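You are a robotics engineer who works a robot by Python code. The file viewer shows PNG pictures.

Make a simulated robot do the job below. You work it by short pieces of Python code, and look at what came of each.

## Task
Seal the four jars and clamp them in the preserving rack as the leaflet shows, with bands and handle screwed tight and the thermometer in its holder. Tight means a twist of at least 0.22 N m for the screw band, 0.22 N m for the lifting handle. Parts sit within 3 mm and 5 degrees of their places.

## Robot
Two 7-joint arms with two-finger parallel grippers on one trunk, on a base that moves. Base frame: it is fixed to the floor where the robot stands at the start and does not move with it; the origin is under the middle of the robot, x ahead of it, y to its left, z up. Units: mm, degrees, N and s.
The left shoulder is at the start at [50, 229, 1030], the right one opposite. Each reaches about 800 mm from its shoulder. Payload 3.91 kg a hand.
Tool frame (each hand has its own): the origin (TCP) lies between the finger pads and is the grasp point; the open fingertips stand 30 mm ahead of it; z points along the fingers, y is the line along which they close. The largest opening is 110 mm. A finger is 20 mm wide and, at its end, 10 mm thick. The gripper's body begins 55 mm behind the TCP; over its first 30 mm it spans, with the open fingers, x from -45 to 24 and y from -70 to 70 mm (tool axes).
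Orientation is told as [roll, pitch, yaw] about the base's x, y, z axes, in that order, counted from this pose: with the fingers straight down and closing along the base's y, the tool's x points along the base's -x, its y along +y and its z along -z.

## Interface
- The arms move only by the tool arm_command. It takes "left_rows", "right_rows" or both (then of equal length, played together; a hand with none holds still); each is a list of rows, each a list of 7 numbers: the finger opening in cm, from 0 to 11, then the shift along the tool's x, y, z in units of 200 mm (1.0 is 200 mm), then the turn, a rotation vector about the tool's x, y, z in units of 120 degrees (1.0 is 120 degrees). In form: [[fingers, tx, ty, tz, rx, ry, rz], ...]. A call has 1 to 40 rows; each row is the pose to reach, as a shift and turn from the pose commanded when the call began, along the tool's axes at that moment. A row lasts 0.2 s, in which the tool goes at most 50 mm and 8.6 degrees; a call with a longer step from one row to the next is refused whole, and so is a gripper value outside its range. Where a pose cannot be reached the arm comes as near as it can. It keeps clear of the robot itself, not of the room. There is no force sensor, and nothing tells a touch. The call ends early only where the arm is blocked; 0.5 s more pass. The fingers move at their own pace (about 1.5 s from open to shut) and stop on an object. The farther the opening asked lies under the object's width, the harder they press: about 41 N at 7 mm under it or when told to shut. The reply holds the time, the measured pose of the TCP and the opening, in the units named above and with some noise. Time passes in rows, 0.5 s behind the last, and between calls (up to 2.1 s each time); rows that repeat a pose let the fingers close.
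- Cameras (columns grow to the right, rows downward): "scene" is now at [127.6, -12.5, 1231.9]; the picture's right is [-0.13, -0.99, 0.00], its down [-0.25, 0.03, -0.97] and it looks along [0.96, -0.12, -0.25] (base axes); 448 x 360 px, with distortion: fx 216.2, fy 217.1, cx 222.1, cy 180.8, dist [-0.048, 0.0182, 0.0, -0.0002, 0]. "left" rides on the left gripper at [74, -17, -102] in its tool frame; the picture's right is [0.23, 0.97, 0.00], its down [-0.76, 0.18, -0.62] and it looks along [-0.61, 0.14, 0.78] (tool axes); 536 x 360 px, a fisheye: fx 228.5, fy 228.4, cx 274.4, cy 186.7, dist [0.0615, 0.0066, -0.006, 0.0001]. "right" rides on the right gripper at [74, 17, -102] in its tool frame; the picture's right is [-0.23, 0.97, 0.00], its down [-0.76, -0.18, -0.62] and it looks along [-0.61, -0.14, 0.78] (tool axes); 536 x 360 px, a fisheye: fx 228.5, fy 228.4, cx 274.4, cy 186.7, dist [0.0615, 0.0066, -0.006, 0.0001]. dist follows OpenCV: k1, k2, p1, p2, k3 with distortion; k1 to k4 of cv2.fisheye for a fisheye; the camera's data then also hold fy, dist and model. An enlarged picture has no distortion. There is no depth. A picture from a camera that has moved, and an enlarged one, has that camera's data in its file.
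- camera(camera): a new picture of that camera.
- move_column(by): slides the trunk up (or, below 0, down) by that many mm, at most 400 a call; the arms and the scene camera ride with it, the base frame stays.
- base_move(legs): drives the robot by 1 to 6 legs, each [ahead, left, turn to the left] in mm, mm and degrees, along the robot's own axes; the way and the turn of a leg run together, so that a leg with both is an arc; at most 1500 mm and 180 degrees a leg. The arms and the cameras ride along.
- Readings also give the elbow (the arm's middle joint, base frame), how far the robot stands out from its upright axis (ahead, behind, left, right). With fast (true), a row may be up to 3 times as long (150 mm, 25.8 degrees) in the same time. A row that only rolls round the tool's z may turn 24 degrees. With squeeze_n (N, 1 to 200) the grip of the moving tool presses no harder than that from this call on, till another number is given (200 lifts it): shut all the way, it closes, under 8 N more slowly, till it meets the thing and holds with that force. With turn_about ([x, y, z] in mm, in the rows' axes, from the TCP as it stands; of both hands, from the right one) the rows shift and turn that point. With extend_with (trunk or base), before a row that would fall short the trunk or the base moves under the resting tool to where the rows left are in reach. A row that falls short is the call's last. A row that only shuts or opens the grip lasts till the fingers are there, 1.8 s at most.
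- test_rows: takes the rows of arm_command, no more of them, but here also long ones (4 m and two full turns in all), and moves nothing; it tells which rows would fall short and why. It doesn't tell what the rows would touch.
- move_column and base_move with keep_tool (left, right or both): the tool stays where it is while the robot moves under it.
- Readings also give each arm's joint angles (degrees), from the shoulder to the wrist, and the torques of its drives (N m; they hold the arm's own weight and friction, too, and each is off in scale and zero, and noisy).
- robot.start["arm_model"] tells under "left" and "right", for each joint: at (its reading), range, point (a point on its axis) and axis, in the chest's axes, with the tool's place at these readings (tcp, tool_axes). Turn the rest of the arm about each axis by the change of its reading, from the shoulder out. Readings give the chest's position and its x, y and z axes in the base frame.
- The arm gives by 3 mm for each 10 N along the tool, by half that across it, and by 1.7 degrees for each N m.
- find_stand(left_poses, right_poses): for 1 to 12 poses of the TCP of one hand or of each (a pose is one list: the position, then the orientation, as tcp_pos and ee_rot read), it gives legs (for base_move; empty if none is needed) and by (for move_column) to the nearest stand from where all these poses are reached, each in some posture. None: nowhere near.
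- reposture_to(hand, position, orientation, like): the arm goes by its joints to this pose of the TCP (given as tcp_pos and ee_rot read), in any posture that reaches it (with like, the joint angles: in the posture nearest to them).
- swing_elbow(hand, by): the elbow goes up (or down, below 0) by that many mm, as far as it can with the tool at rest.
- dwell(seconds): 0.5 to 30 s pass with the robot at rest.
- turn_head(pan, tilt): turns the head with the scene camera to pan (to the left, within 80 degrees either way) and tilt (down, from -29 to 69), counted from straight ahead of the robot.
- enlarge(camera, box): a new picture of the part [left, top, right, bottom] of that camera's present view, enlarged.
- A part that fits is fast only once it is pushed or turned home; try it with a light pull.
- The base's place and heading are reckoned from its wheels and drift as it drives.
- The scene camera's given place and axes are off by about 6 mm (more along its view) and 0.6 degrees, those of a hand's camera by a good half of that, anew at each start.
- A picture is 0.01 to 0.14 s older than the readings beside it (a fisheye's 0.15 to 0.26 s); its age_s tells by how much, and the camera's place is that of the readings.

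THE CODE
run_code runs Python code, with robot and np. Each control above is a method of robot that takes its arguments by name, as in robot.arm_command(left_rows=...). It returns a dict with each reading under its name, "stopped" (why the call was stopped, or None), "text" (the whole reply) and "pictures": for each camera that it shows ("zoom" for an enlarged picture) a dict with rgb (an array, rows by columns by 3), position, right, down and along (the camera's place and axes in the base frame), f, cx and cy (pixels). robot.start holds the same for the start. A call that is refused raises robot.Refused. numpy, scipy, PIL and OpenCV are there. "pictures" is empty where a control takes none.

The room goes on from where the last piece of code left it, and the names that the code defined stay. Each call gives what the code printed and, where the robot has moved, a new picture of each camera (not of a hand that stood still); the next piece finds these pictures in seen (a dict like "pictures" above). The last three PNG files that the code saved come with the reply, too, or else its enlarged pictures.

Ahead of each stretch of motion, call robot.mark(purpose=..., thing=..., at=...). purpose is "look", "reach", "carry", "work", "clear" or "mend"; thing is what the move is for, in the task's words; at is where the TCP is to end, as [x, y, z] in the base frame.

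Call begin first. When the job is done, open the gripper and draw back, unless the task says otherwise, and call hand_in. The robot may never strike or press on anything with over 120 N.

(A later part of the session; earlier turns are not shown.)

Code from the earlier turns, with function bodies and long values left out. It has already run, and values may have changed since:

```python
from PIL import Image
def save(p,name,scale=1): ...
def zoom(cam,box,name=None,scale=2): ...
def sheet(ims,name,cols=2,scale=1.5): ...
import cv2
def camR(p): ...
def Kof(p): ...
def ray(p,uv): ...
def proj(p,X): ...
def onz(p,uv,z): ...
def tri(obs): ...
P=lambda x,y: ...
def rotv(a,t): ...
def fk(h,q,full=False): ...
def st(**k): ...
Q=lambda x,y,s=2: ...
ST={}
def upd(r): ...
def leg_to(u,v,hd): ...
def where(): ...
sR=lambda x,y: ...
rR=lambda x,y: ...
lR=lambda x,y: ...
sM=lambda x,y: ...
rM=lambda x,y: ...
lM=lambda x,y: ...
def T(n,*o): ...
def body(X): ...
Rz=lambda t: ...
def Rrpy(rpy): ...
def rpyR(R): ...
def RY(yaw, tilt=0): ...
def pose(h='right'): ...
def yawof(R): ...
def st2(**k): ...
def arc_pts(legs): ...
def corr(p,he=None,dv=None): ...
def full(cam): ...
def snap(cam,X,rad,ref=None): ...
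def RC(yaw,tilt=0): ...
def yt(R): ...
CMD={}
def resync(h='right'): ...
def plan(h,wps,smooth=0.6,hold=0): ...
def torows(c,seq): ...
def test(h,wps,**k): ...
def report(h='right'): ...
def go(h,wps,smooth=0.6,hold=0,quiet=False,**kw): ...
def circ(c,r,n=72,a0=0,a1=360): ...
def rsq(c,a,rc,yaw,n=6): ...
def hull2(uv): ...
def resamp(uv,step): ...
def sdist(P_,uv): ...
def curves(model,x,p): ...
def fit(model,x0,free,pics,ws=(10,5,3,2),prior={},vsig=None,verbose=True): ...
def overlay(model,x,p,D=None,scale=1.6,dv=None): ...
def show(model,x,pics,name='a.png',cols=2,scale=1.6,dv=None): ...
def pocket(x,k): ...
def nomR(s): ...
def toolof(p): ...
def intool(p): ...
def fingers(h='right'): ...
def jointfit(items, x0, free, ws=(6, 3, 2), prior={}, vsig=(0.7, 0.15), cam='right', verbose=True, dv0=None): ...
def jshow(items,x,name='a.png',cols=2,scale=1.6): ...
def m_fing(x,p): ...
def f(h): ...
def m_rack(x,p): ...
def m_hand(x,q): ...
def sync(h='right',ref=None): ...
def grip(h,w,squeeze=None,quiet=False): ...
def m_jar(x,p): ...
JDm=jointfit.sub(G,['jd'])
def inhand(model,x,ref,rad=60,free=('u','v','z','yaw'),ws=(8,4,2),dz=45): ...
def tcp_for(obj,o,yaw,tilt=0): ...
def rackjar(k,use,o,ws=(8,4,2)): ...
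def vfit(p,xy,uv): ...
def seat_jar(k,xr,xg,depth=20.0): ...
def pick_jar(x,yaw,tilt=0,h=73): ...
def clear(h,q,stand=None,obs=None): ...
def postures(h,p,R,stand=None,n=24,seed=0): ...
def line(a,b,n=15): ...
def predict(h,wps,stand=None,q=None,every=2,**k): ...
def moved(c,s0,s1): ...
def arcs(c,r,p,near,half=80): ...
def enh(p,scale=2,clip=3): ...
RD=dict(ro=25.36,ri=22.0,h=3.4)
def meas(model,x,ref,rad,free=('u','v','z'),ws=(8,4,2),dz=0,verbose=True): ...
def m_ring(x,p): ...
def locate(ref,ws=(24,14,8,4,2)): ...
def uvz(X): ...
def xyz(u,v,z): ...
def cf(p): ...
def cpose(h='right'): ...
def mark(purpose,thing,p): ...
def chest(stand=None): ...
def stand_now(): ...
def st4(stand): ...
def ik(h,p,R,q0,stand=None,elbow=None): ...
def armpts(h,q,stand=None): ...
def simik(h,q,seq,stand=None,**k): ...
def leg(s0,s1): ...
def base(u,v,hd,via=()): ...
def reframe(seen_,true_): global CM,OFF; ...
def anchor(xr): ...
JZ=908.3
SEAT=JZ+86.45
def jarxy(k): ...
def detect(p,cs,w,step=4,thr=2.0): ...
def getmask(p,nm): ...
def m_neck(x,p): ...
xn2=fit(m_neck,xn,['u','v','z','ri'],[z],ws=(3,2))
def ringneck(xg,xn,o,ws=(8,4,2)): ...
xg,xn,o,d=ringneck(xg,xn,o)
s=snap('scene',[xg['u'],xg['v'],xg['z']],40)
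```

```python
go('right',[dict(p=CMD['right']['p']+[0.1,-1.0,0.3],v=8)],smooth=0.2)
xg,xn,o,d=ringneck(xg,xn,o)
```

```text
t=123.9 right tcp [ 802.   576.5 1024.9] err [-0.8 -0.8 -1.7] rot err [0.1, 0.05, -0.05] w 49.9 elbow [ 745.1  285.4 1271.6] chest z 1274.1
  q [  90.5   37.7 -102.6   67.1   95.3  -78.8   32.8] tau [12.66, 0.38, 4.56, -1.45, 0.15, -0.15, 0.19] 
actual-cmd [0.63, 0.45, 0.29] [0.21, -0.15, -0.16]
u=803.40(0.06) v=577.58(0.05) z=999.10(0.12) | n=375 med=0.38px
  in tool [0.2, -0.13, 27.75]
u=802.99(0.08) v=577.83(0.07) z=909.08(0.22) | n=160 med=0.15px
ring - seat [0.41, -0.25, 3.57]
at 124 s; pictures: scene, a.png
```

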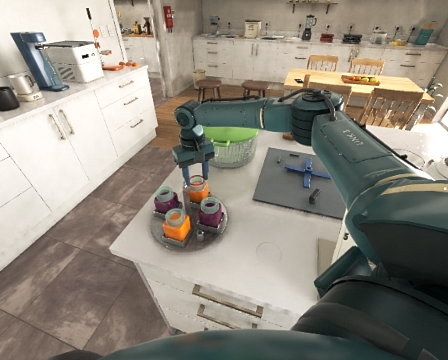

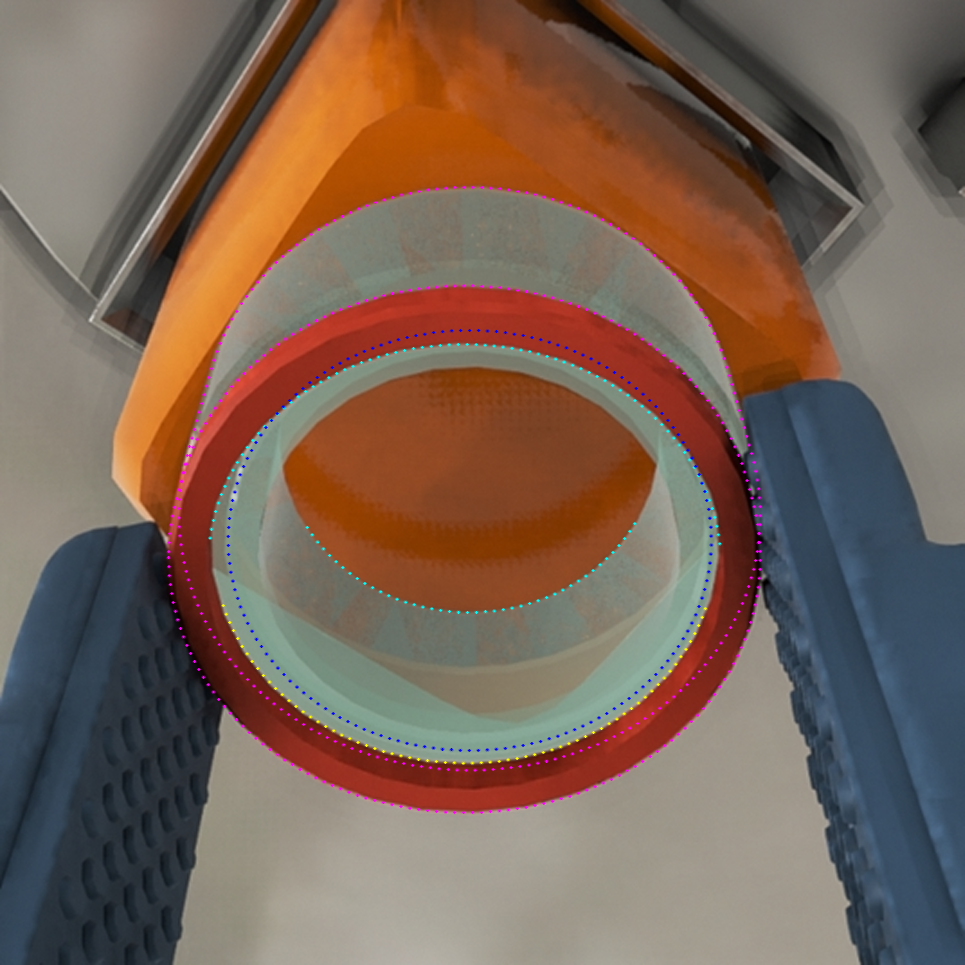

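```python
grip('right',58)
ref=sync()
xg,o_,z=meas(m_ring,dict(xg,z=xg['z']-2),ref,42,ws=(20,10,4,2),dz=-6)
xn=fit(m_neck,xn,['u','v','z'],[z],ws=(8,4,2))
x2=fit(m_ring,dict(xg,rx=0,ry=0),['u','v','z','rx','ry'],[z],ws=(4,2))
print('ring - seat',np.round([xg['u']-xn['u'],xg['v']-xn['v'],xg['z']-xn['z']-xn['hn']],2).tolist())
s=snap('scene',[xg['u'],xg['v'],xg['z']],40)
sheet([overlay(lambda x,p:m_ring(xg,p)+m_neck(xn,p),{},z,scale=1.8),cv2.resize(s['rgb'],None,fx=2,fy=2,interpolation=cv2.INTER_CUBIC)],'a.png',scale=1)
```

```text
t=124.5 right tcp [ 802.   576.1 1024.5] err [-1.5 -1.7 -2.3] rot err [-0.11, 0.19, 0.1] w 58.1 elbow [ 745.1  285.4 1271.6] chest z 1274.4
  q [  90.4   37.8 -102.6   67.2   95.2  -78.7   32.8] tau [13.83, 0.9, 5.11, -1.21, 0.07, 0.09, 0.16] 
actual-cmd [0.03, -0.43, -0.35] [-0.01, 0.03, -0.01]
u=803.27(0.06) v=577.84(0.05) z=995.82(0.13) | n=331 med=0.30px
  in tool [-0.22, 0.43, 30.68]
u=803.01(0.08) v=578.30(0.07) z=908.94(0.22) | n=170 med=0.22px
u=803.23(0.11) v=577.81(0.09) z=995.91(0.25) rx=-0.16(0.29) ry=0.00(0.27) | n=332 med=0.29px
ring - seat [0.26, -0.46, 0.43]
at 125 s; pictures: scene, right, a.png
```

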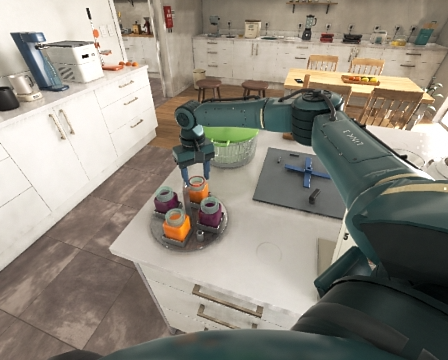

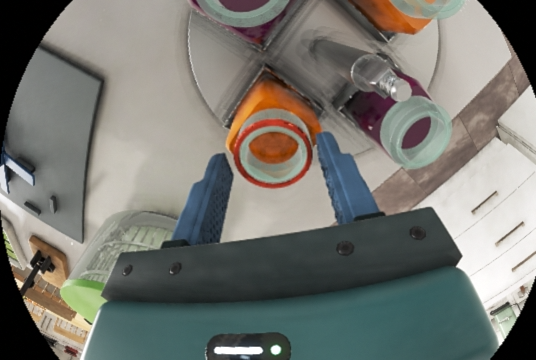

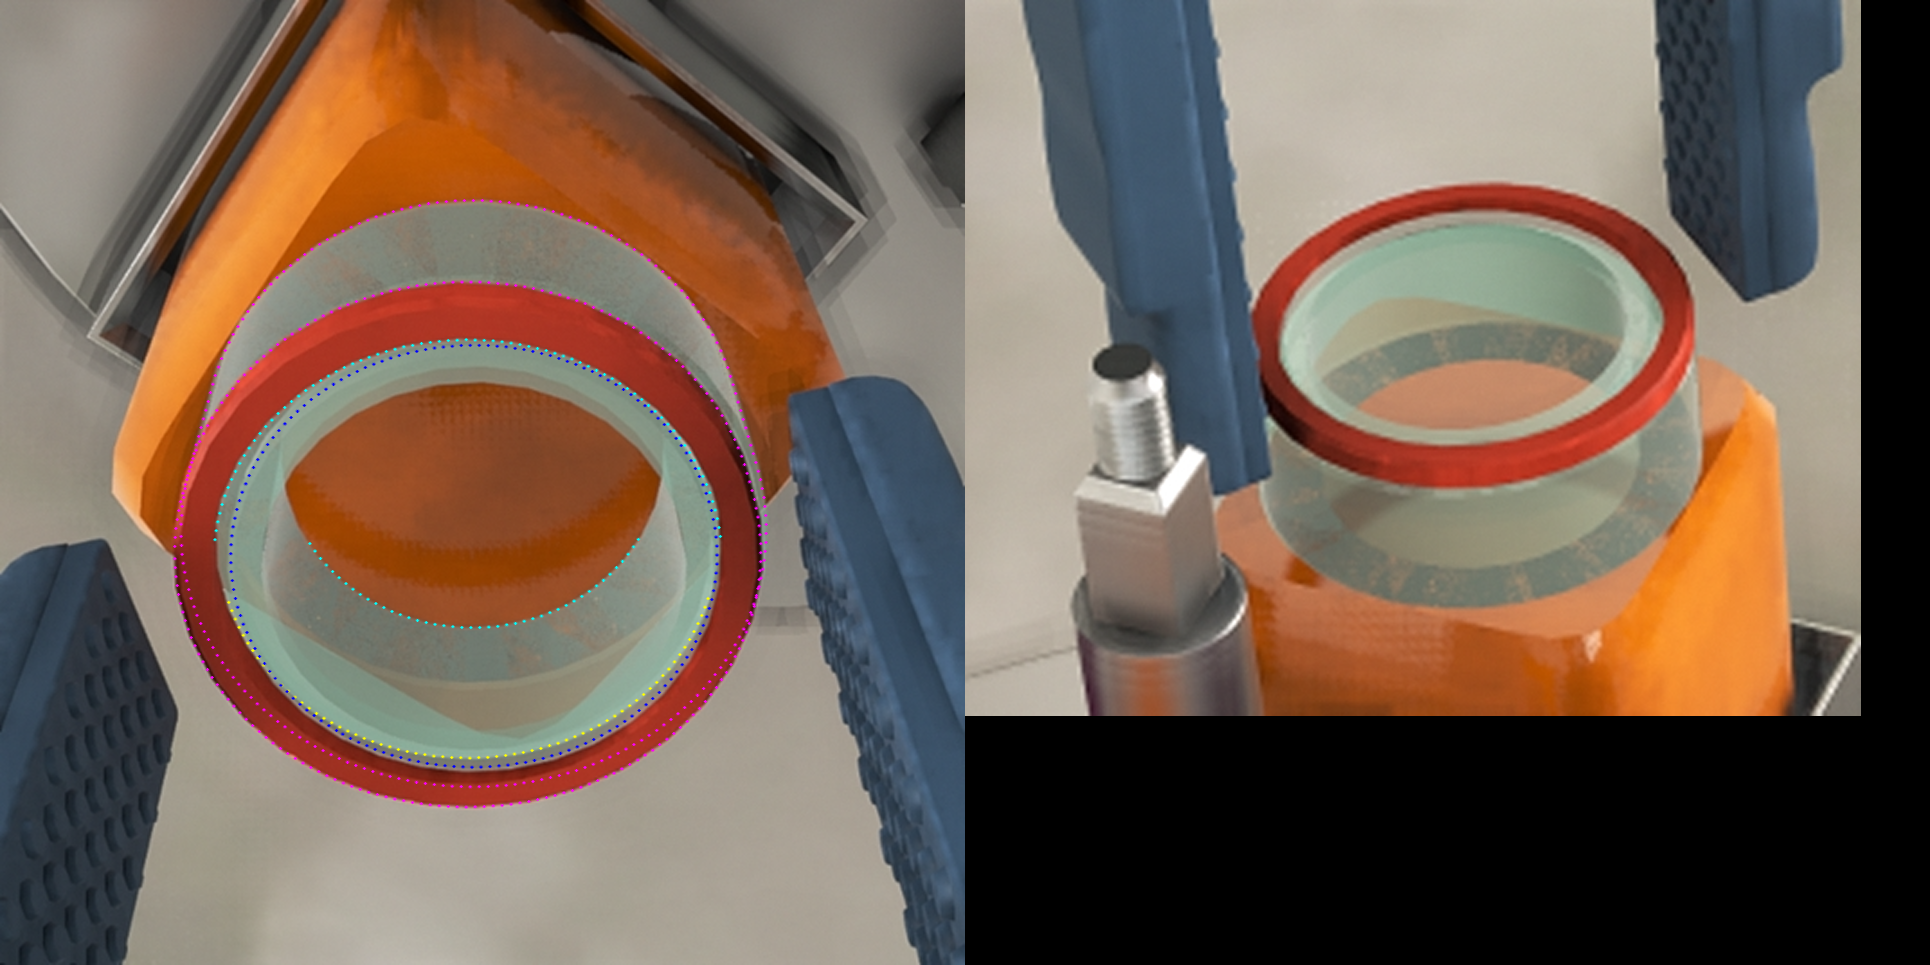

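```python
def blob(p,color,X,maxd=45):
    getmask(p,color);m=cv2.erode(p['_m'+color].astype(np.uint8),np.ones((7,7),np.uint8));n,lab=cv2.connectedComponents(m);best=None;pc=corr(p)
    for i in range(1,n):
        yy,xx=np.nonzero(lab==i)
        if len(xx)<150: continue
        W_=onz(pc,np.c_[xx,yy],X[2]);(cx,cy),r=cv2.minEnclosingCircle(W_[:,:2].astype(np.float32));d=np.hypot(cx-X[0],cy-X[1])
        if d<maxd and r>15 and(best is None or d<best[0]): best=(d,np.array([cx,cy,X[2]]),r)
    print('blob',best);return best[1]
RACKSTAND=(234,290,55)
def travel_from_rack(w_open,thing):
    c=CMD['right']['p'];s=stand_now()
    w=[dict(p=[c[0],c[1],1100],v=130),dict(p=[625,510,1130],yaw=55,tilt=0,w=w_open)]
    if c[0]<700: w=[dict(p=[c[0],c[1],1090],v=130),dict(p=[625,510,1130],yaw=55,tilt=0,w=w_open)]
    mark('clear',thing,w[-1]['p']);predict('right',w);go('right',w,quiet=True)
RINGS={3:[884.5,-415.5],2:[858,-498.6],1:[831,-582]}
travel_from_rack(64,'rubber ring on the far jar')
mark('reach','second rubber ring',[*RINGS[3],945])
base(234,-480,55)
ref=sync()
z=snap('right',[*RINGS[3],916],60,ref);X=blob(z,'red',[*RINGS[3],916.5])
print('edge',onz(corr(ref),[(0,0)],902) if False else '')
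save(z,'a.png')
```

```text
rows 11 min clearance [ 82 273] at row [0 8] max err 0.0 end q [104.3  46.2 -98.7 112.5  99.8 -87.8  64.2] end clear [108 275]
stand [ 239.2 -484.1   56. ] 
actual-cmd [0.15, 1.65, -0.4] [-0.28, 0.16, 0.18]
blob (np.float64(10.299703115937357), array([ 882.7, -425.6,  916.5]), 27.884552001953125)
edge
at 132 s; pictures: scene, right, left, a.png
```

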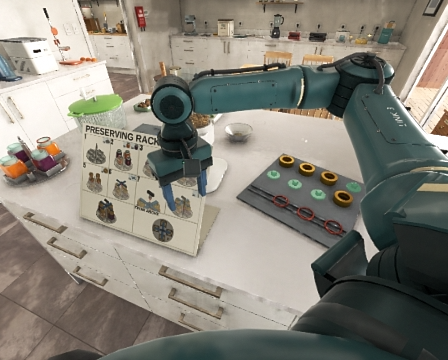

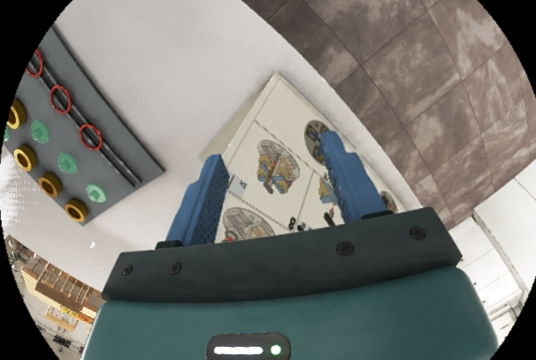

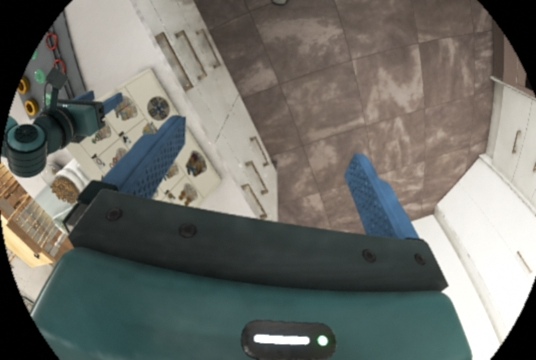

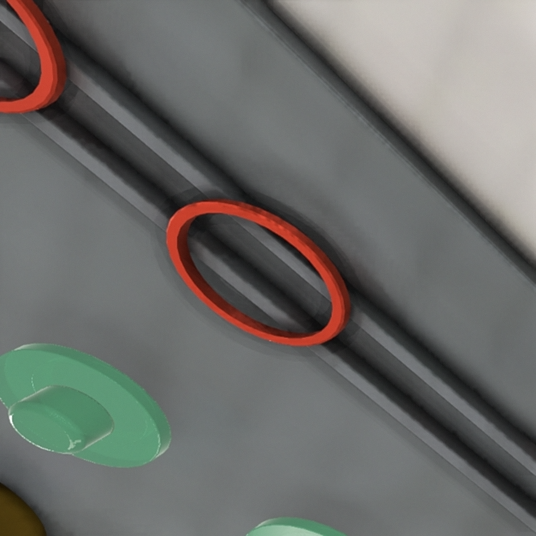

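```python
def fetch_ring(X,z0):
    x=fit(m_ring,dict(RD,u=X[0],v=X[1],z=914.6),['u','v'],[z0],ws=(8,4,2))
    c=CMD['right']['p']
    w=[dict(p=[660,min(-370,c[1]-100),1125]),dict(p=[x['u']-30,x['v'],1040],yaw=72,tilt=0,w=64),dict(p=[x['u'],x['v'],995],v=150),dict(p=[x['u'],x['v'],960],v=90)]
    predict('right',w);go('right',w)
    ref=sync();x,o,z=meas(m_ring,x,ref,42,ws=(24,12,5,2))
    for i in range(3):
        e=o-[0,0,30.2]
        if i and abs(e[2])<0.9 and abs(e[0])<1.8 and abs(e[1])<2.5: break
        go('right',[dict(p=CMD['right']['p']+CMD['right']['R']@e,v=35)],smooth=0.3,quiet=True)
        ref=sync();p,R=toolof(ref);c=p+R@[0,0,30.2];x,o,z=meas(m_ring,dict(x,u=c[0],v=c[1],z=c[2]),ref,42,ws=(20,10,4,2))
    grip('right',46.5)
    ref=sync();x,o,z=meas(m_ring,x,ref,42,ws=(20,10,4,2))
    x2=fit(m_ring,dict(x,rx=0,ry=0),['u','v','z','rx','ry'],[z],ws=(3,2))
    show(m_ring,x,[z],cols=1);return x,o
xg,o=fetch_ring(X,z)
```

```text
u=882.82(0.09) v=-425.70(0.08) | n=214 med=0.33px
rows 16 min clearance [ 64 176] at row [ 2 13] max err 0.0 end q [  90.2   78.  -112.9   88.    90.9  -67.3   -6.2] end clear [175 176]
t=135.3 right tcp [ 884.1 -426.8  959.5] err [ 1.3 -1.1 -0.5] rot err [-0.25, 0.19, 0.15] w 63.8 elbow [ 750.8 -671.1 1264.2] chest z 1277.6
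  q [  83.8   78.2 -106.    87.5   89.8  -68.1   -6.7] tau [7.36, 1.35, 5.24, -1.4, 0.0, 0.03, 0.21] 
actual-cmd [0.17, -0.73, 0.55] [-0.22, 0.17, 0.15]
u=882.92(0.04) v=-425.22(0.06) z=914.03(0.12) | n=421 med=0.29px
  in tool [-1.34, 0.36, 46.5]
actual-cmd [0.48, -0.43, -0.62] [0.18, 0.07, -0.05]
u=883.00(0.04) v=-425.57(0.06) z=913.31(0.11) | n=419 med=0.28px
  in tool [0.12, 0.39, 30.31]
t=137.6 right tcp [ 882.7 -425.9  943.6] err [-0.8 -0.4 -0. ] rot err [-0.19, 0.04, 0.05] w 49.6 elbow [ 750.2 -662.9 1260.2] chest z 1277.6
  q [  81.7   76.8 -106.5   85.8   89.9  -65.6   -6.9] tau [7.58, 1.8, 5.49, -1.14, 0.14, 0.02, 0.15] 
actual-cmd [0.01, -0.01, -0.1] [-0.01, -0.0, -0.0]
u=883.53(0.05) v=-425.72(0.06) z=914.59(0.13) | n=411 med=0.48px
  in tool [0.1, -0.13, 28.93]
u=883.43(0.07) v=-425.83(0.10) z=914.83(0.21) rx=-0.60(0.24) ry=-0.84(0.22) | n=404 med=0.22px
at 138 s; pictures: scene, right, a.png
```

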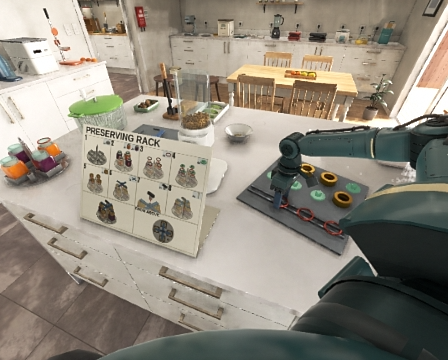

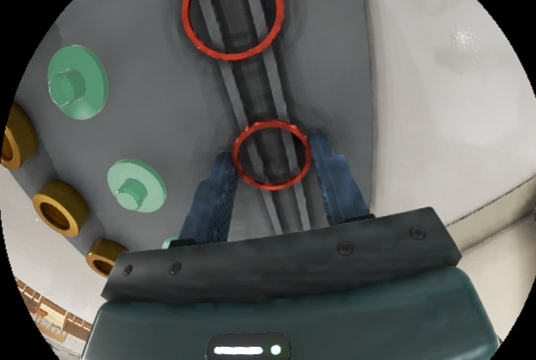

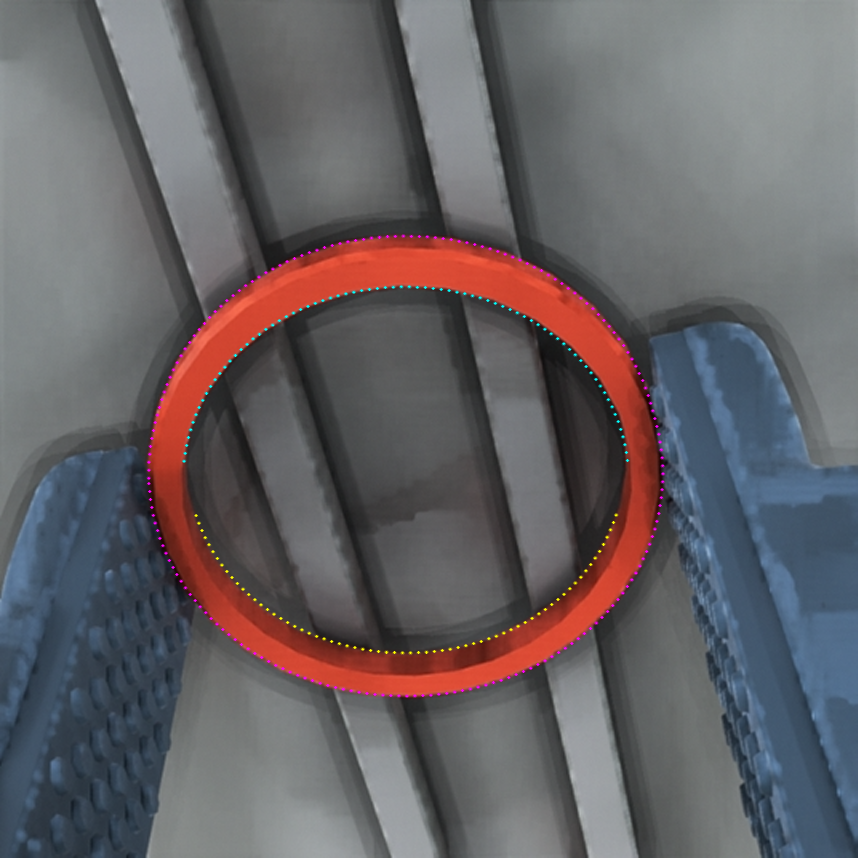

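```python
def leave_mat(thing,dest,lift=1000):
    mark('carry',thing,dest);c=CMD['right']['p'];s=stand_now()
    tp=[615,s[1]+225,1130]
    w=[dict(p=[c[0],c[1],lift],v=90),dict(p=[(c[0]+640)/2+30,min(c[1],-385),1090]),dict(p=[650,min(-370,tp[1]-60),1130],yaw=60),dict(p=tp,yaw=55+s[2]-RACKSTAND[2])]
    predict('right',w);go('right',w,quiet=True)
    base(*RACKSTAND)
    ref=sync();xr,z=locate(ref);anchor(xr);return overlay(m_rack,xr,z,scale=1.2)
def over_jar(k,o,h,yaw=55,tilt=0):
    tp=tcp_for([*jarxy(k),SEAT+h],o,yaw,tilt);c=CMD['right']['p']
    w=[dict(p=[tp[0],tp[1],1112] if k in 'FL' else [tp[0],tp[1],1090],yaw=yaw,tilt=tilt),dict(p=tp+[0,0,20],v=130),dict(p=tp,v=70)]
    predict('right',w);go('right',w)
i1=leave_mat('rubber ring to the left jar',[*jarxy('L'),1025]);Image.fromarray(i1).save('b.png')
```

```text
rows 17 min clearance [ 72 176] at row [14  0] max err 0.0 end q [ 99.5  50.1 -93.  117.   97.5 -91.1  66.9] end clear [ 75 215]
stand [244.  292.5  54.7] 
actual-cmd [0.55, 1.89, -1.18] [0.03, -0.16, 0.03]
u=729.47(0.14) v=571.75(0.14) yaw=1.00(0.11) | n=257 med=0.44px
reframed by [-1.27, 3.25, -0.45] stand [240.5 299.6  54.3]
at 146 s; pictures: scene, right, left, b.png
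```

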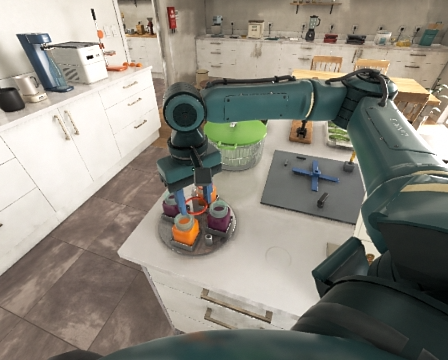

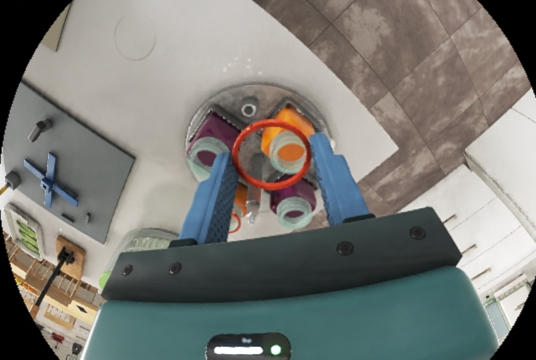

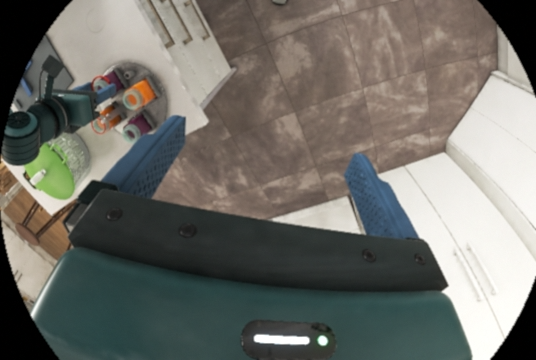

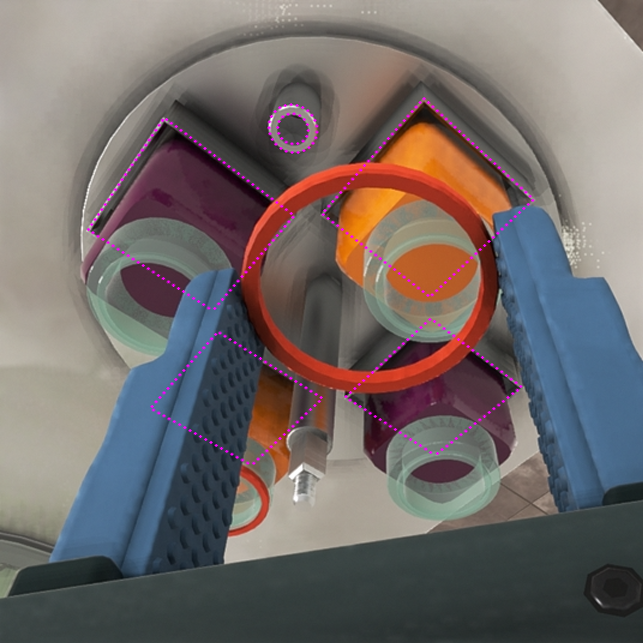

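```python
def ringneck(xg,xn,o,ws=(8,4,2)):
    ref=sync();p,R=toolof(ref);c=p+R@o
    xg,o2,z=meas(m_ring,dict(xg,u=c[0],v=c[1],z=c[2]),ref,42,ws=(10,4,2),dz=-6,verbose=False)
    xn=fit(m_neck,xn,['u','v','z'],[z],ws=ws)
    x2=fit(m_ring,dict(xg,rx=0,ry=0),['u','v','z','rx','ry'],[z],ws=(4,2),verbose=False)
    d=np.array([xg['u']-xn['u'],xg['v']-xn['v'],xg['z']-xn['z']-xn['hn']]);print('ring - seat',np.round(d,2).tolist(),'tilt',round(x2['rx'],1),round(x2['ry'],1))
    show(lambda x,p:m_ring(xg,p)+m_neck(xn,p),{},[z],cols=1,scale=1.6);return xg,xn,o2,d
k='L';over_jar(k,o,12)
xn=dict(JDm,u=jarxy(k)[0],v=jarxy(k)[1],z=JZ)
xg,xn,o,d=ringneck(xg,xn,o,ws=(16,10,5,2))
```

```text
rows 11 min clearance [ 97 284] at row [0 0] max err 0.0 end q [ 87.7  30.  -96.6  70.   90.8 -82.1  39.3] end clear [122 386]
t=148.5 right tcp [ 726.5  650.6 1034.2] err [-0.6  0.7 -1.5] rot err [0.0, 0.0, -0.2] w 49.6 elbow [ 729.7  352.2 1266.1] chest z 1279.1
  q [ 87.4  30.1 -96.1  70.2  90.5 -82.2  39.6] tau [13.86, 0.76, 5.41, -0.97, 0.04, 0.08, 0.15] 
actual-cmd [-0.0, 1.9, -1.29] [0.15, 0.14, -0.14]
  in tool [0.12, -0.16, 28.88]
u=726.94(0.07) v=651.75(0.07) z=907.25(0.17) | n=226 med=0.25px
ring - seat [0.19, -0.09, 11.81] tilt -0.7 -0.7
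at 148 s; pictures: scene, right, a.png
```

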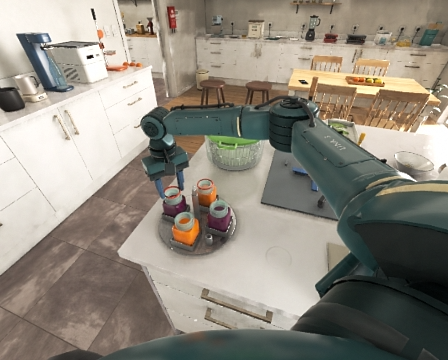

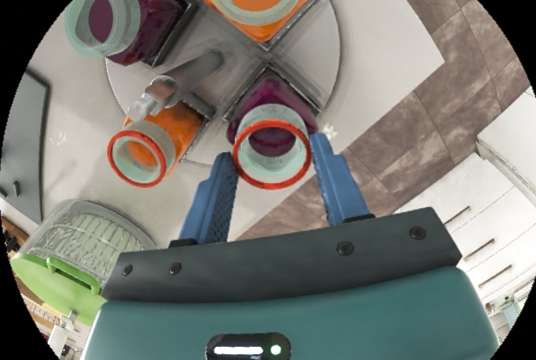

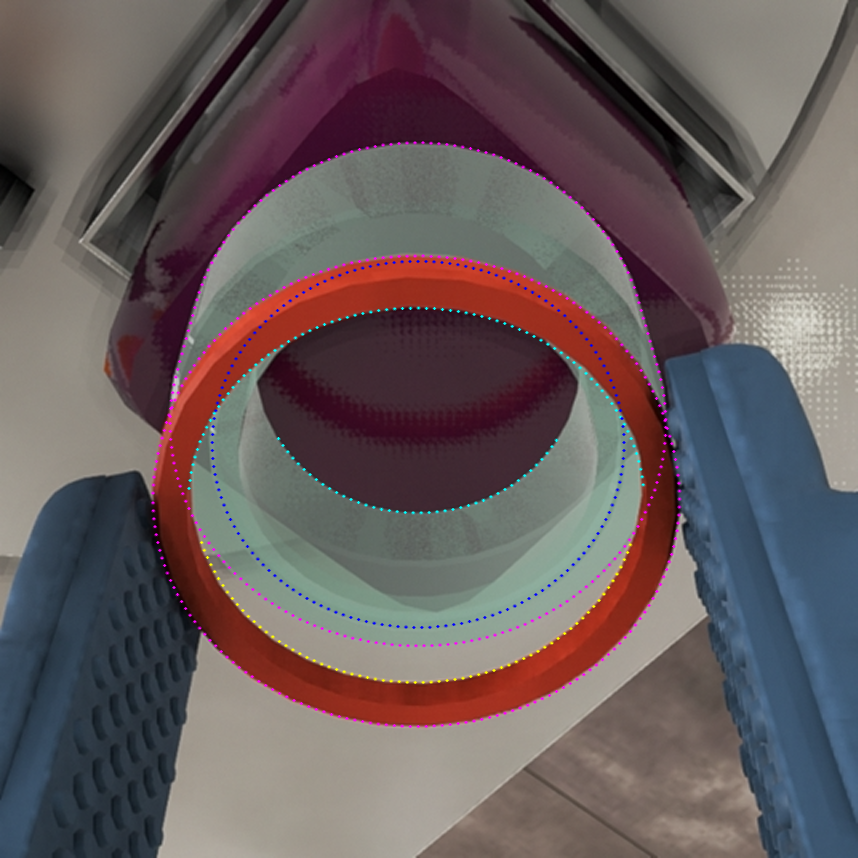

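```python
def set_ring(xg,xn,o,d):
    hc=0.43+30.9-o[2]
    for i in range(5):
        if i and np.hypot(*d[:2])<0.55 and d[2]<hc+1.5: break
        hz=hc+0.6
        go('right',[dict(p=CMD['right']['p']-d*[.9,.9,1]+[0,0,hz],v=20)],smooth=0.25,quiet=True)
        xg,xn,o,d=ringneck(xg,xn,o)
    else: raise RuntimeError('not centred')
    grip('right',58,quiet=True)
    ref=sync()
    xg,o_,z=meas(m_ring,dict(xg,z=xg['z']-d[2]),ref,42,ws=(20,10,4,2),dz=-6)
    xn=fit(m_neck,xn,['u','v','z'],[z],ws=(8,4,2))
    x2=fit(m_ring,dict(xg,rx=0,ry=0),['u','v','z','rx','ry'],[z],ws=(4,2))
    d=np.array([xg['u']-xn['u'],xg['v']-xn['v'],xg['z']-xn['z']-xn['hn']]);print('RELEASED ring - seat',np.round(d,2).tolist())
    s=snap('scene',[xg['u'],xg['v'],xg['z']],40)
    sheet([overlay(lambda x,p:m_ring(xg,p)+m_neck(xn,p),{},z,scale=1.4),cv2.resize(s['rgb'],None,fx=2,fy=2,interpolation=cv2.INTER_CUBIC)],'a.png',scale=1)
set_ring(xg,xn,o,d)
```

```text
actual-cmd [0.19, -1.92, 1.11] [0.0, 0.12, -0.1]
  in tool [0.1, -0.17, 28.96]
u=727.18(0.09) v=650.04(0.08) z=906.73(0.24) | n=163 med=0.26px
ring - seat [0.01, -0.26, 4.6] tilt -0.8 -0.8
actual-cmd [1.07, 1.99, 2.12] [-0.17, -0.1, 0.07]
  in tool [0.04, -0.21, 29.05]
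u=727.30(0.18) v=650.19(0.16) z=904.11(0.44) | n=54 med=0.60px
ring - seat [1.11, 1.72, 7.7] tilt -1.0 -1.0
actual-cmd [1.51, -0.43, 4.5] [0.26, -0.27, -0.12]
  in tool [0.28, -0.07, 28.56]
u=728.99(0.16) v=650.08(0.14) z=901.06(0.37) | n=67 med=0.53px
ring - seat [-0.26, -0.08, 11.09] tilt -0.6 -1.1
actual-cmd [-2.23, 0.66, 7.3] [0.14, -0.15, -0.05]
  in tool [0.38, -0.03, 28.31]
u=729.55(0.25) v=649.82(0.18) z=899.87(0.50) | n=44 med=0.83px
ring - seat [-2.85, 0.94, 11.78] tilt -0.4 -1.2
actual-cmd [-2.43, 0.89, 8.68] [0.01, 0.05, 0.02]
  in tool [0.35, -0.05, 28.36]
u=729.82(0.27) v=649.80(0.20) z=899.55(0.51) | n=46 med=0.89px
ring - seat [-3.0, 1.04, 12.0] tilt -0.3 -1.2
Traceback (most recent call last):
  File "code75", line 18, in <module>
    set_ring(xg,xn,o,d)
    ~~~~~~~~^^^^^^^^^^^
  File "code75", line 9, in set_ring
    else: raise RuntimeError('not centred')
          ^^^^^^^^^^^^^^^^^^^^^^^^^^^^^^^^^
RuntimeError: not centred
at 153 s; pictures: scene, right, left, a.png
```

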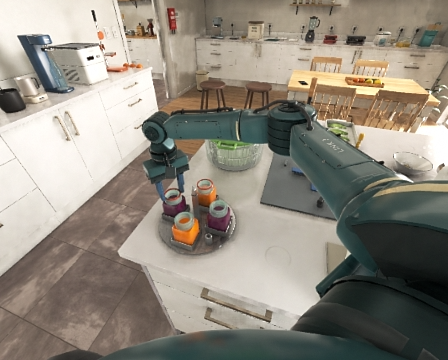

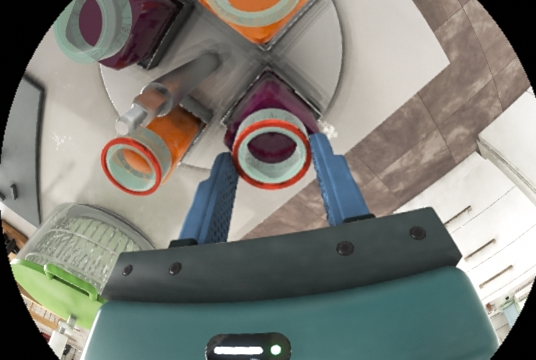

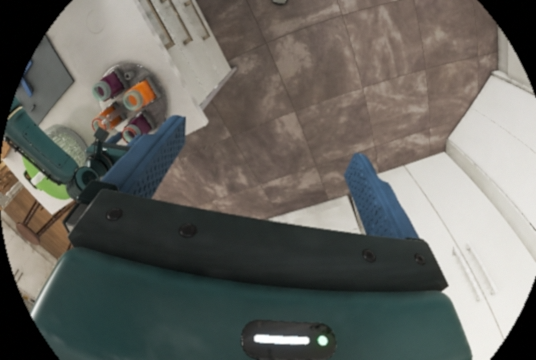

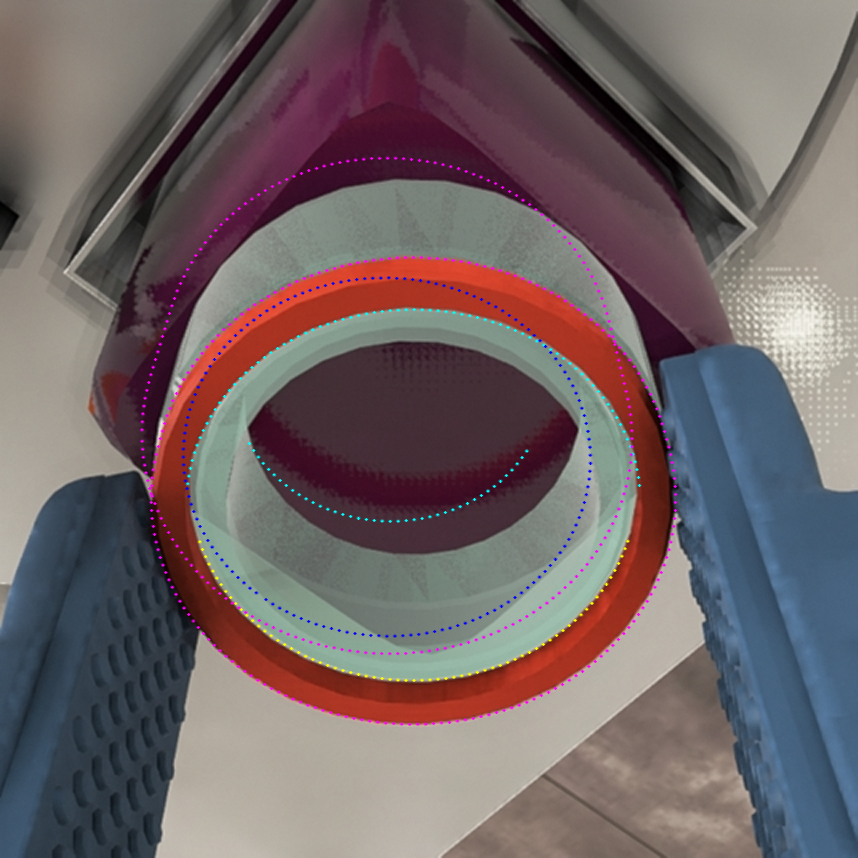

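```python
print(ST['right_joint torques'],ST['right_width'])
mark('mend','too much pressure on the left jar',CMD['right']['p'])
go('right',[dict(p=CMD['right']['p']+[-2.1,3.1,23.2],v=40)],smooth=0.2)
def fitq(model,x0,free,pics,minn,ws=(24,14,8,4,2),maxmed=0.7,**k):
    # try several search widths, keep the fit with most inliers
    best=None
    for w in (ws,ws[1:],ws[2:]):
        try: x=fit(model,x0,free,pics,ws=w,verbose=False,**k)
        except Exception as e: continue
        r=np.concatenate([np.abs(sdist(P_,f['uv'])) for p,D in zip(pics,fit.D) for f,P_ in zip(curves(model,x,corr(p)),D) if len(P_)]);n=int((r<1).sum())
        if best is None or n>best[0]+5: best=(n,x,np.median(r))
    n,x,md=best;print('  fit',{a:round(x[a],2) for a in free},'inliers',n,'med',round(md,2))
    if n<minn or md>maxmed: fitq.bad=(x,pics);raise RuntimeError('poor fit')
    return x
def ringneck(xg,k,o):
    ref=sync();p,R=toolof(ref);c=p+R@o
    xg,o2,z=meas(m_ring,dict(xg,u=c[0],v=c[1],z=c[2]),ref,42,ws=(10,4,2),dz=-6,verbose=False)
    xn=fitq(m_neck,dict(JDm,u=jarxy(k)[0],v=jarxy(k)[1],z=JZ-.7),['u','v','z'],[z],120)
    assert abs(xn['z']-JZ)<4
    x2=fit(m_ring,dict(xg,rx=0,ry=0),['u','v','z','rx','ry'],[z],ws=(4,2),verbose=False)
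    d=np.array([xg['u']-xn['u'],xg['v']-xn['v'],xg['z']-xn['z']-xn['hn']]);print('ring - seat',np.round(d,2).tolist(),'tilt',round(x2['rx'],1),round(x2['ry'],1))
    show(lambda x,p:m_ring(xg,p)+m_neck(xn,p),{},[z],cols=1,scale=1.6);return xg,xn,o2,d
xg,xn,o,d=ringneck(xg,'L',o)
```

```text
[-3.73, -0.06, -3.84, -2.32, -0.65, 1.38, 0.01] 49.6
t=154.1 right tcp [ 726.6  652.4 1027.7] err [  1.9  -1.7 -21.9] rot err [-0.61, 0.43, 0.12] w 49.6 elbow [ 728.6  352.8 1256.8] chest z 1280.4
  q [ 86.2  29.5 -95.4  69.2  89.6 -82.4  39.3] tau [15.24, 0.82, 5.32, -0.7, 0.07, 0.06, 0.16] 
actual-cmd [2.52, -0.59, -21.37] [-0.61, 0.14, 0.19]
  in tool [0.02, -0.19, 28.99]
  fit {'u': 726.99, 'v': 652.15, 'z': 909.87} inliers 180 med 0.23
ring - seat [0.51, 1.06, 2.88] tilt -1.0 -1.0
at 154 s; pictures: scene, left, a.png
```

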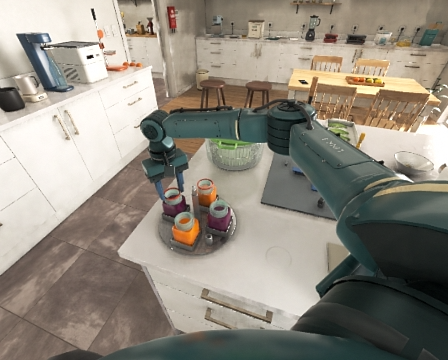

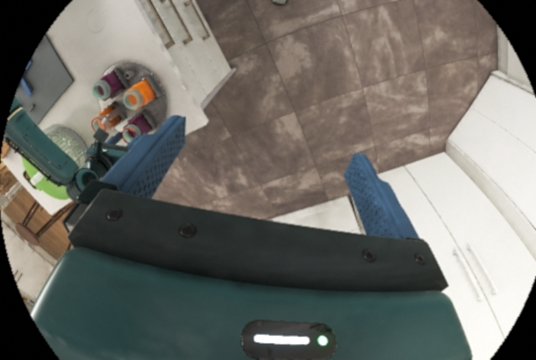

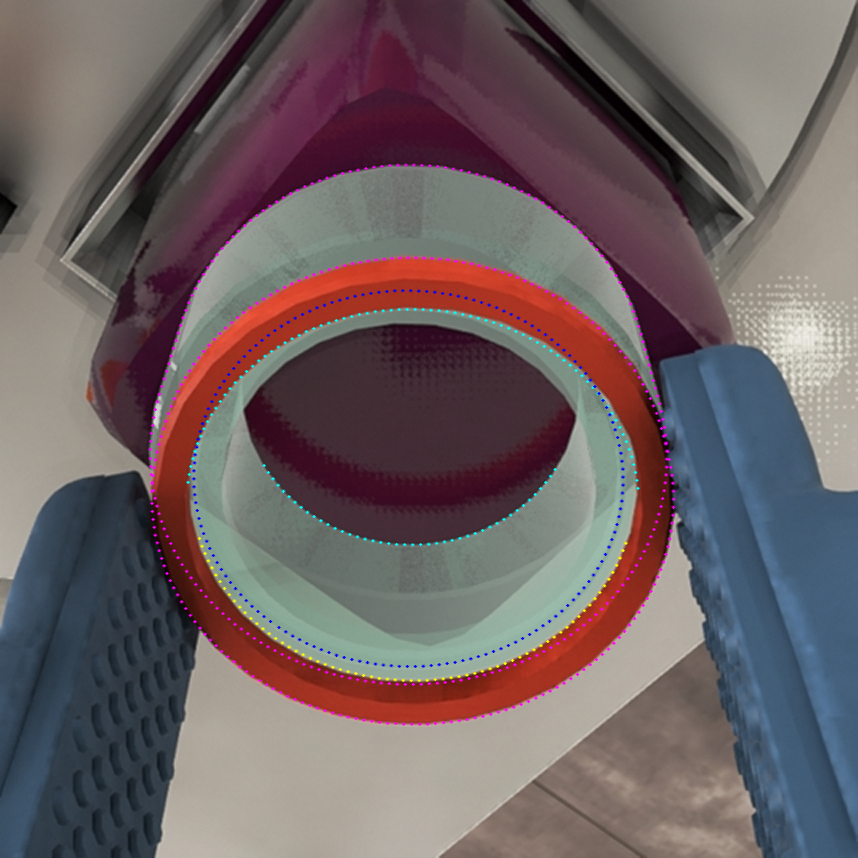

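```python
def set_ring(xg,k,o,d):
    hc=0.43+30.9-o[2];down=0
    for i in range(5):
        if np.hypot(*d[:2])<0.55 and d[2]<max(hc+2.3,4.2): break
        dz=hc+0.9-d[2]
        if d[2]<5.5: dz=np.clip(dz,-1.0 if down<1.5 else 0,1.5);down-=dz
        go('right',[dict(p=CMD['right']['p']+[-.85*d[0],-.85*d[1],dz],v=20)],smooth=0.25,quiet=True)
        xg,xn,o,d=ringneck(xg,k,o)
    else: raise RuntimeError('not centred')
    grip('right',58,quiet=True)
    ref=sync()
    xg,o_,z=meas(m_ring,dict(xg,z=xg['z']-d[2]),ref,42,ws=(20,10,4,2),dz=-6)
    xn=fitq(m_neck,dict(JDm,u=jarxy(k)[0],v=jarxy(k)[1],z=JZ-.7),['u','v','z'],[z],120)
    x2=fit(m_ring,dict(xg,rx=0,ry=0),['u','v','z','rx','ry'],[z],ws=(4,2))
    d=np.array([xg['u']-xn['u'],xg['v']-xn['v'],xg['z']-xn['z']-xn['hn']]);print('RELEASED ring - seat',np.round(d,2).tolist())
    s=snap('scene',[xg['u'],xg['v'],xg['z']],40)
    sheet([overlay(lambda x,p:m_ring(xg,p)+m_neck(xn,p),{},z,scale=1.4),cv2.resize(s['rgb'],None,fx=2,fy=2,interpolation=cv2.INTER_CUBIC)],'a.png',scale=1)
mark('carry','rubber ring to the left jar',CMD['right']['p'])
set_ring(xg,'L',o,d)
```

```text
actual-cmd [-0.81, -1.62, -1.78] [0.3, 0.01, -0.01]
  in tool [0.16, -0.14, 28.83]
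  fit {'u': 727.3, 'v': 651.28, 'z': 906.94} inliers 163 med 0.27
ring - seat [-1.26, -0.46, 4.55] tilt -0.6 -0.8
actual-cmd [1.51, 1.6, 0.79] [0.17, 0.23, 0.02]
  in tool [0.2, -0.11, 28.75]
  fit {'u': 728.82, 'v': 653.02, 'z': 908.21} inliers 167 med 0.3
ring - seat [-0.3, -0.18, 3.14] tilt -0.5 -0.8
actual-cmd [-1.03, -1.4, 0.46] [-0.29, -0.14, 0.02]
u=727.71(0.05) v=651.18(0.05) z=996.22(0.13) | n=353 med=0.37px
  in tool [0.2, -0.29, 30.8]
  fit {'u': 727.21, 'v': 651.32, 'z': 909.24} inliers 179 med 0.24
u=727.62(0.09) v=651.10(0.08) z=996.42(0.21) rx=-0.13(0.27) ry=0.25(0.25) | n=352 med=0.32px
RELEASED ring - seat [0.5, -0.14, 0.53]
at 156 s; pictures: scene, right, a.png
```

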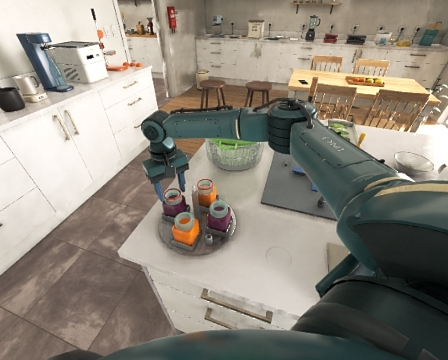

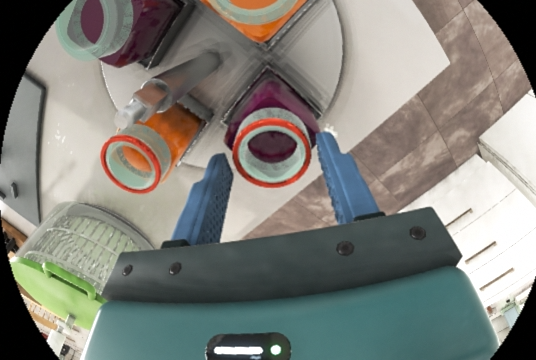

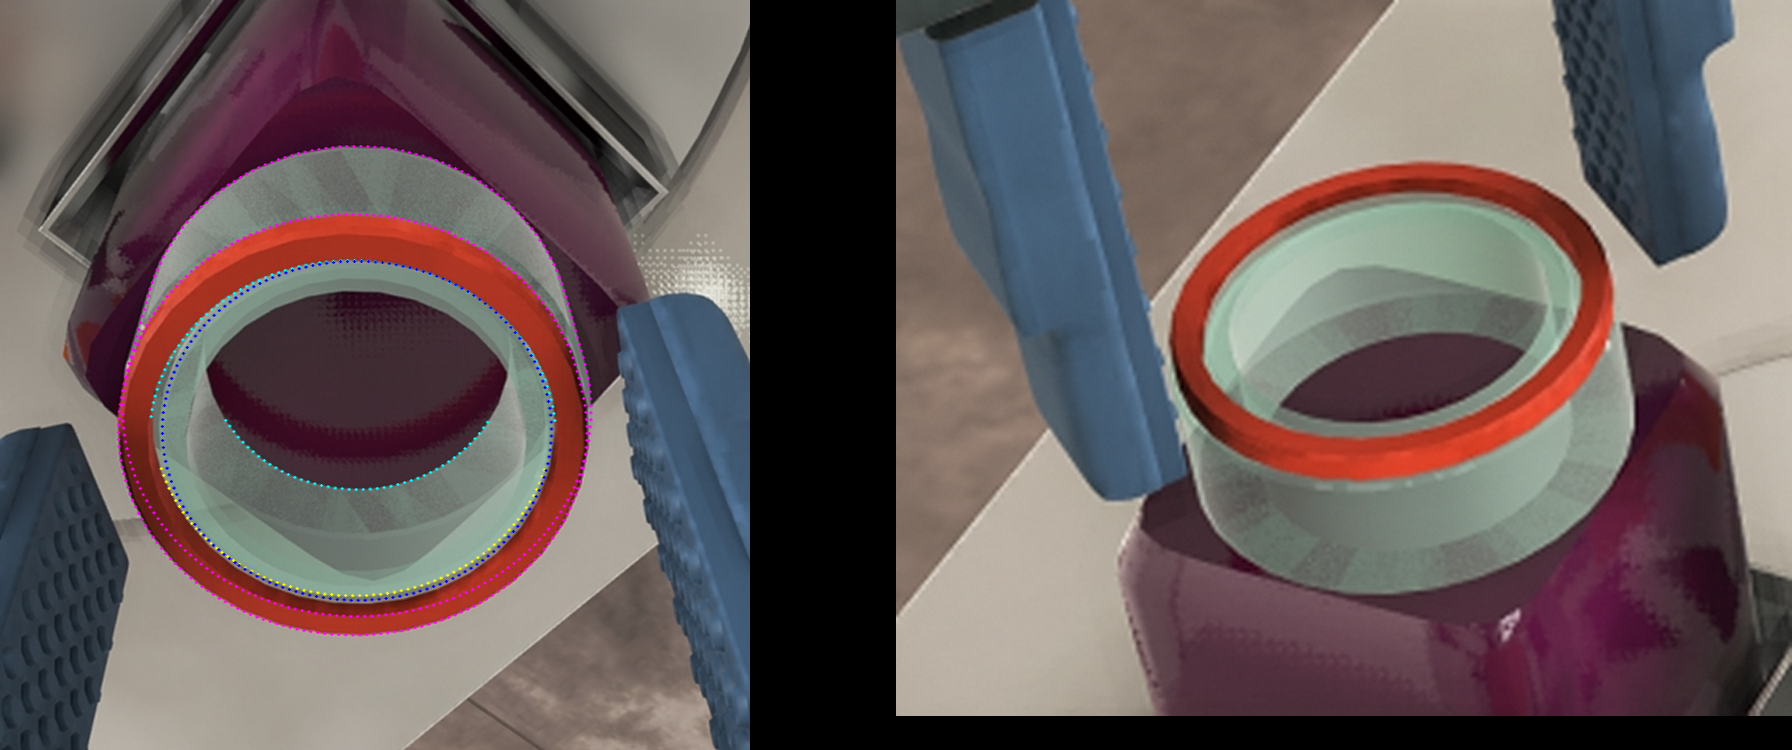

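```python
RINGS={2:[857,-503],1:[830,-586]}
travel_from_rack(64,'rubber ring on the left jar')
mark('reach','third rubber ring',[*RINGS[2],945])
base(232,-500,55)
ref=sync()
z=snap('right',[*RINGS[2],916],60,ref);X=blob(z,'red',[*RINGS[2],916.5])
xg,o=fetch_ring(X,z)
```

```text
rows 11 min clearance [ 95 275] at row [ 9 10] max err 0.0 end q [ 98.9  50.9 -92.7 118.   97.  -91.1  66.3] end clear [ 95 275]
stand [ 235.1 -503.    56. ] 
actual-cmd [1.09, -0.74, -0.4] [0.01, 0.0, -0.13]
blob (np.float64(7.430592613726482), array([ 852.6, -509. ,  916.5]), 27.816408157348633)
u=852.78(0.10) v=-509.11(0.09) | n=207 med=0.38px
rows 16 min clearance [ 79 228] at row [1 0] max err 0.0 end q [  82.8   89.9 -107.6   98.3   86.2  -65.5   -6.9] end clear [232 264]
t=166.4 right tcp [ 851.9 -508.3  960. ] err [-0.9  0.8  0. ] rot err [0.19, -0.06, -0.2] w 64.2 elbow [ 718.3 -749.6 1273. ] chest z 1283.6
  q [  75.6   90.1 -100.4   98.5   86.1  -65.5   -6.6] tau [4.37, 2.98, 5.41, -0.71, 0.02, 0.11, 0.13] 
actual-cmd [-1.2, 0.4, 0.02] [0.05, -0.1, -0.23]
u=852.91(0.04) v=-505.69(0.06) z=912.28(0.13) | n=410 med=0.28px
  in tool [-3.21, -0.25, 47.75]
actual-cmd [0.84, -1.12, -0.12] [-0.02, -0.13, 0.02]
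u=853.33(0.04) v=-506.39(0.06) z=913.61(0.11) | n=419 med=0.30px
  in tool [-0.26, 0.56, 28.75]
actual-cmd [-1.31, 0.86, 1.04] [0.08, -0.04, 0.02]
u=851.60(0.04) v=-504.82(0.06) z=916.05(0.11) | n=417 med=0.28px
  in tool [-0.5, 0.55, 28.8]
actual-cmd [0.61, 0.17, 0.11] [-0.03, -0.08, -0.08]
u=851.99(0.04) v=-504.55(0.06) z=916.68(0.11) | n=418 med=0.27px
  in tool [-0.03, 0.28, 29.68]
t=170.7 right tcp [ 852.2 -504.7  944.7] err [-0.   0.1 -1.7] rot err [-0.27, 0.39, 0.06] w 49.7 elbow [ 722.7 -741.5 1271.2] chest z 1283.6
  q [  73.9   88.  -101.1   96.2   86.6  -63.4   -6.9] tau [5.39, 3.19, 5.57, -0.92, 0.12, 0.0, 0.17] 
actual-cmd [0.79, -0.38, -0.36] [-0.23, 0.43, -0.02]
u=852.96(0.05) v=-505.11(0.06) z=915.68(0.13) | n=409 med=0.47px
  in tool [-0.1, -0.12, 30.32]
u=852.88(0.06) v=-505.24(0.10) z=915.98(0.20) rx=-0.66(0.24) ry=-0.76(0.21) | n=405 med=0.21px
at 171 s; pictures: scene, right, left, a.png
```

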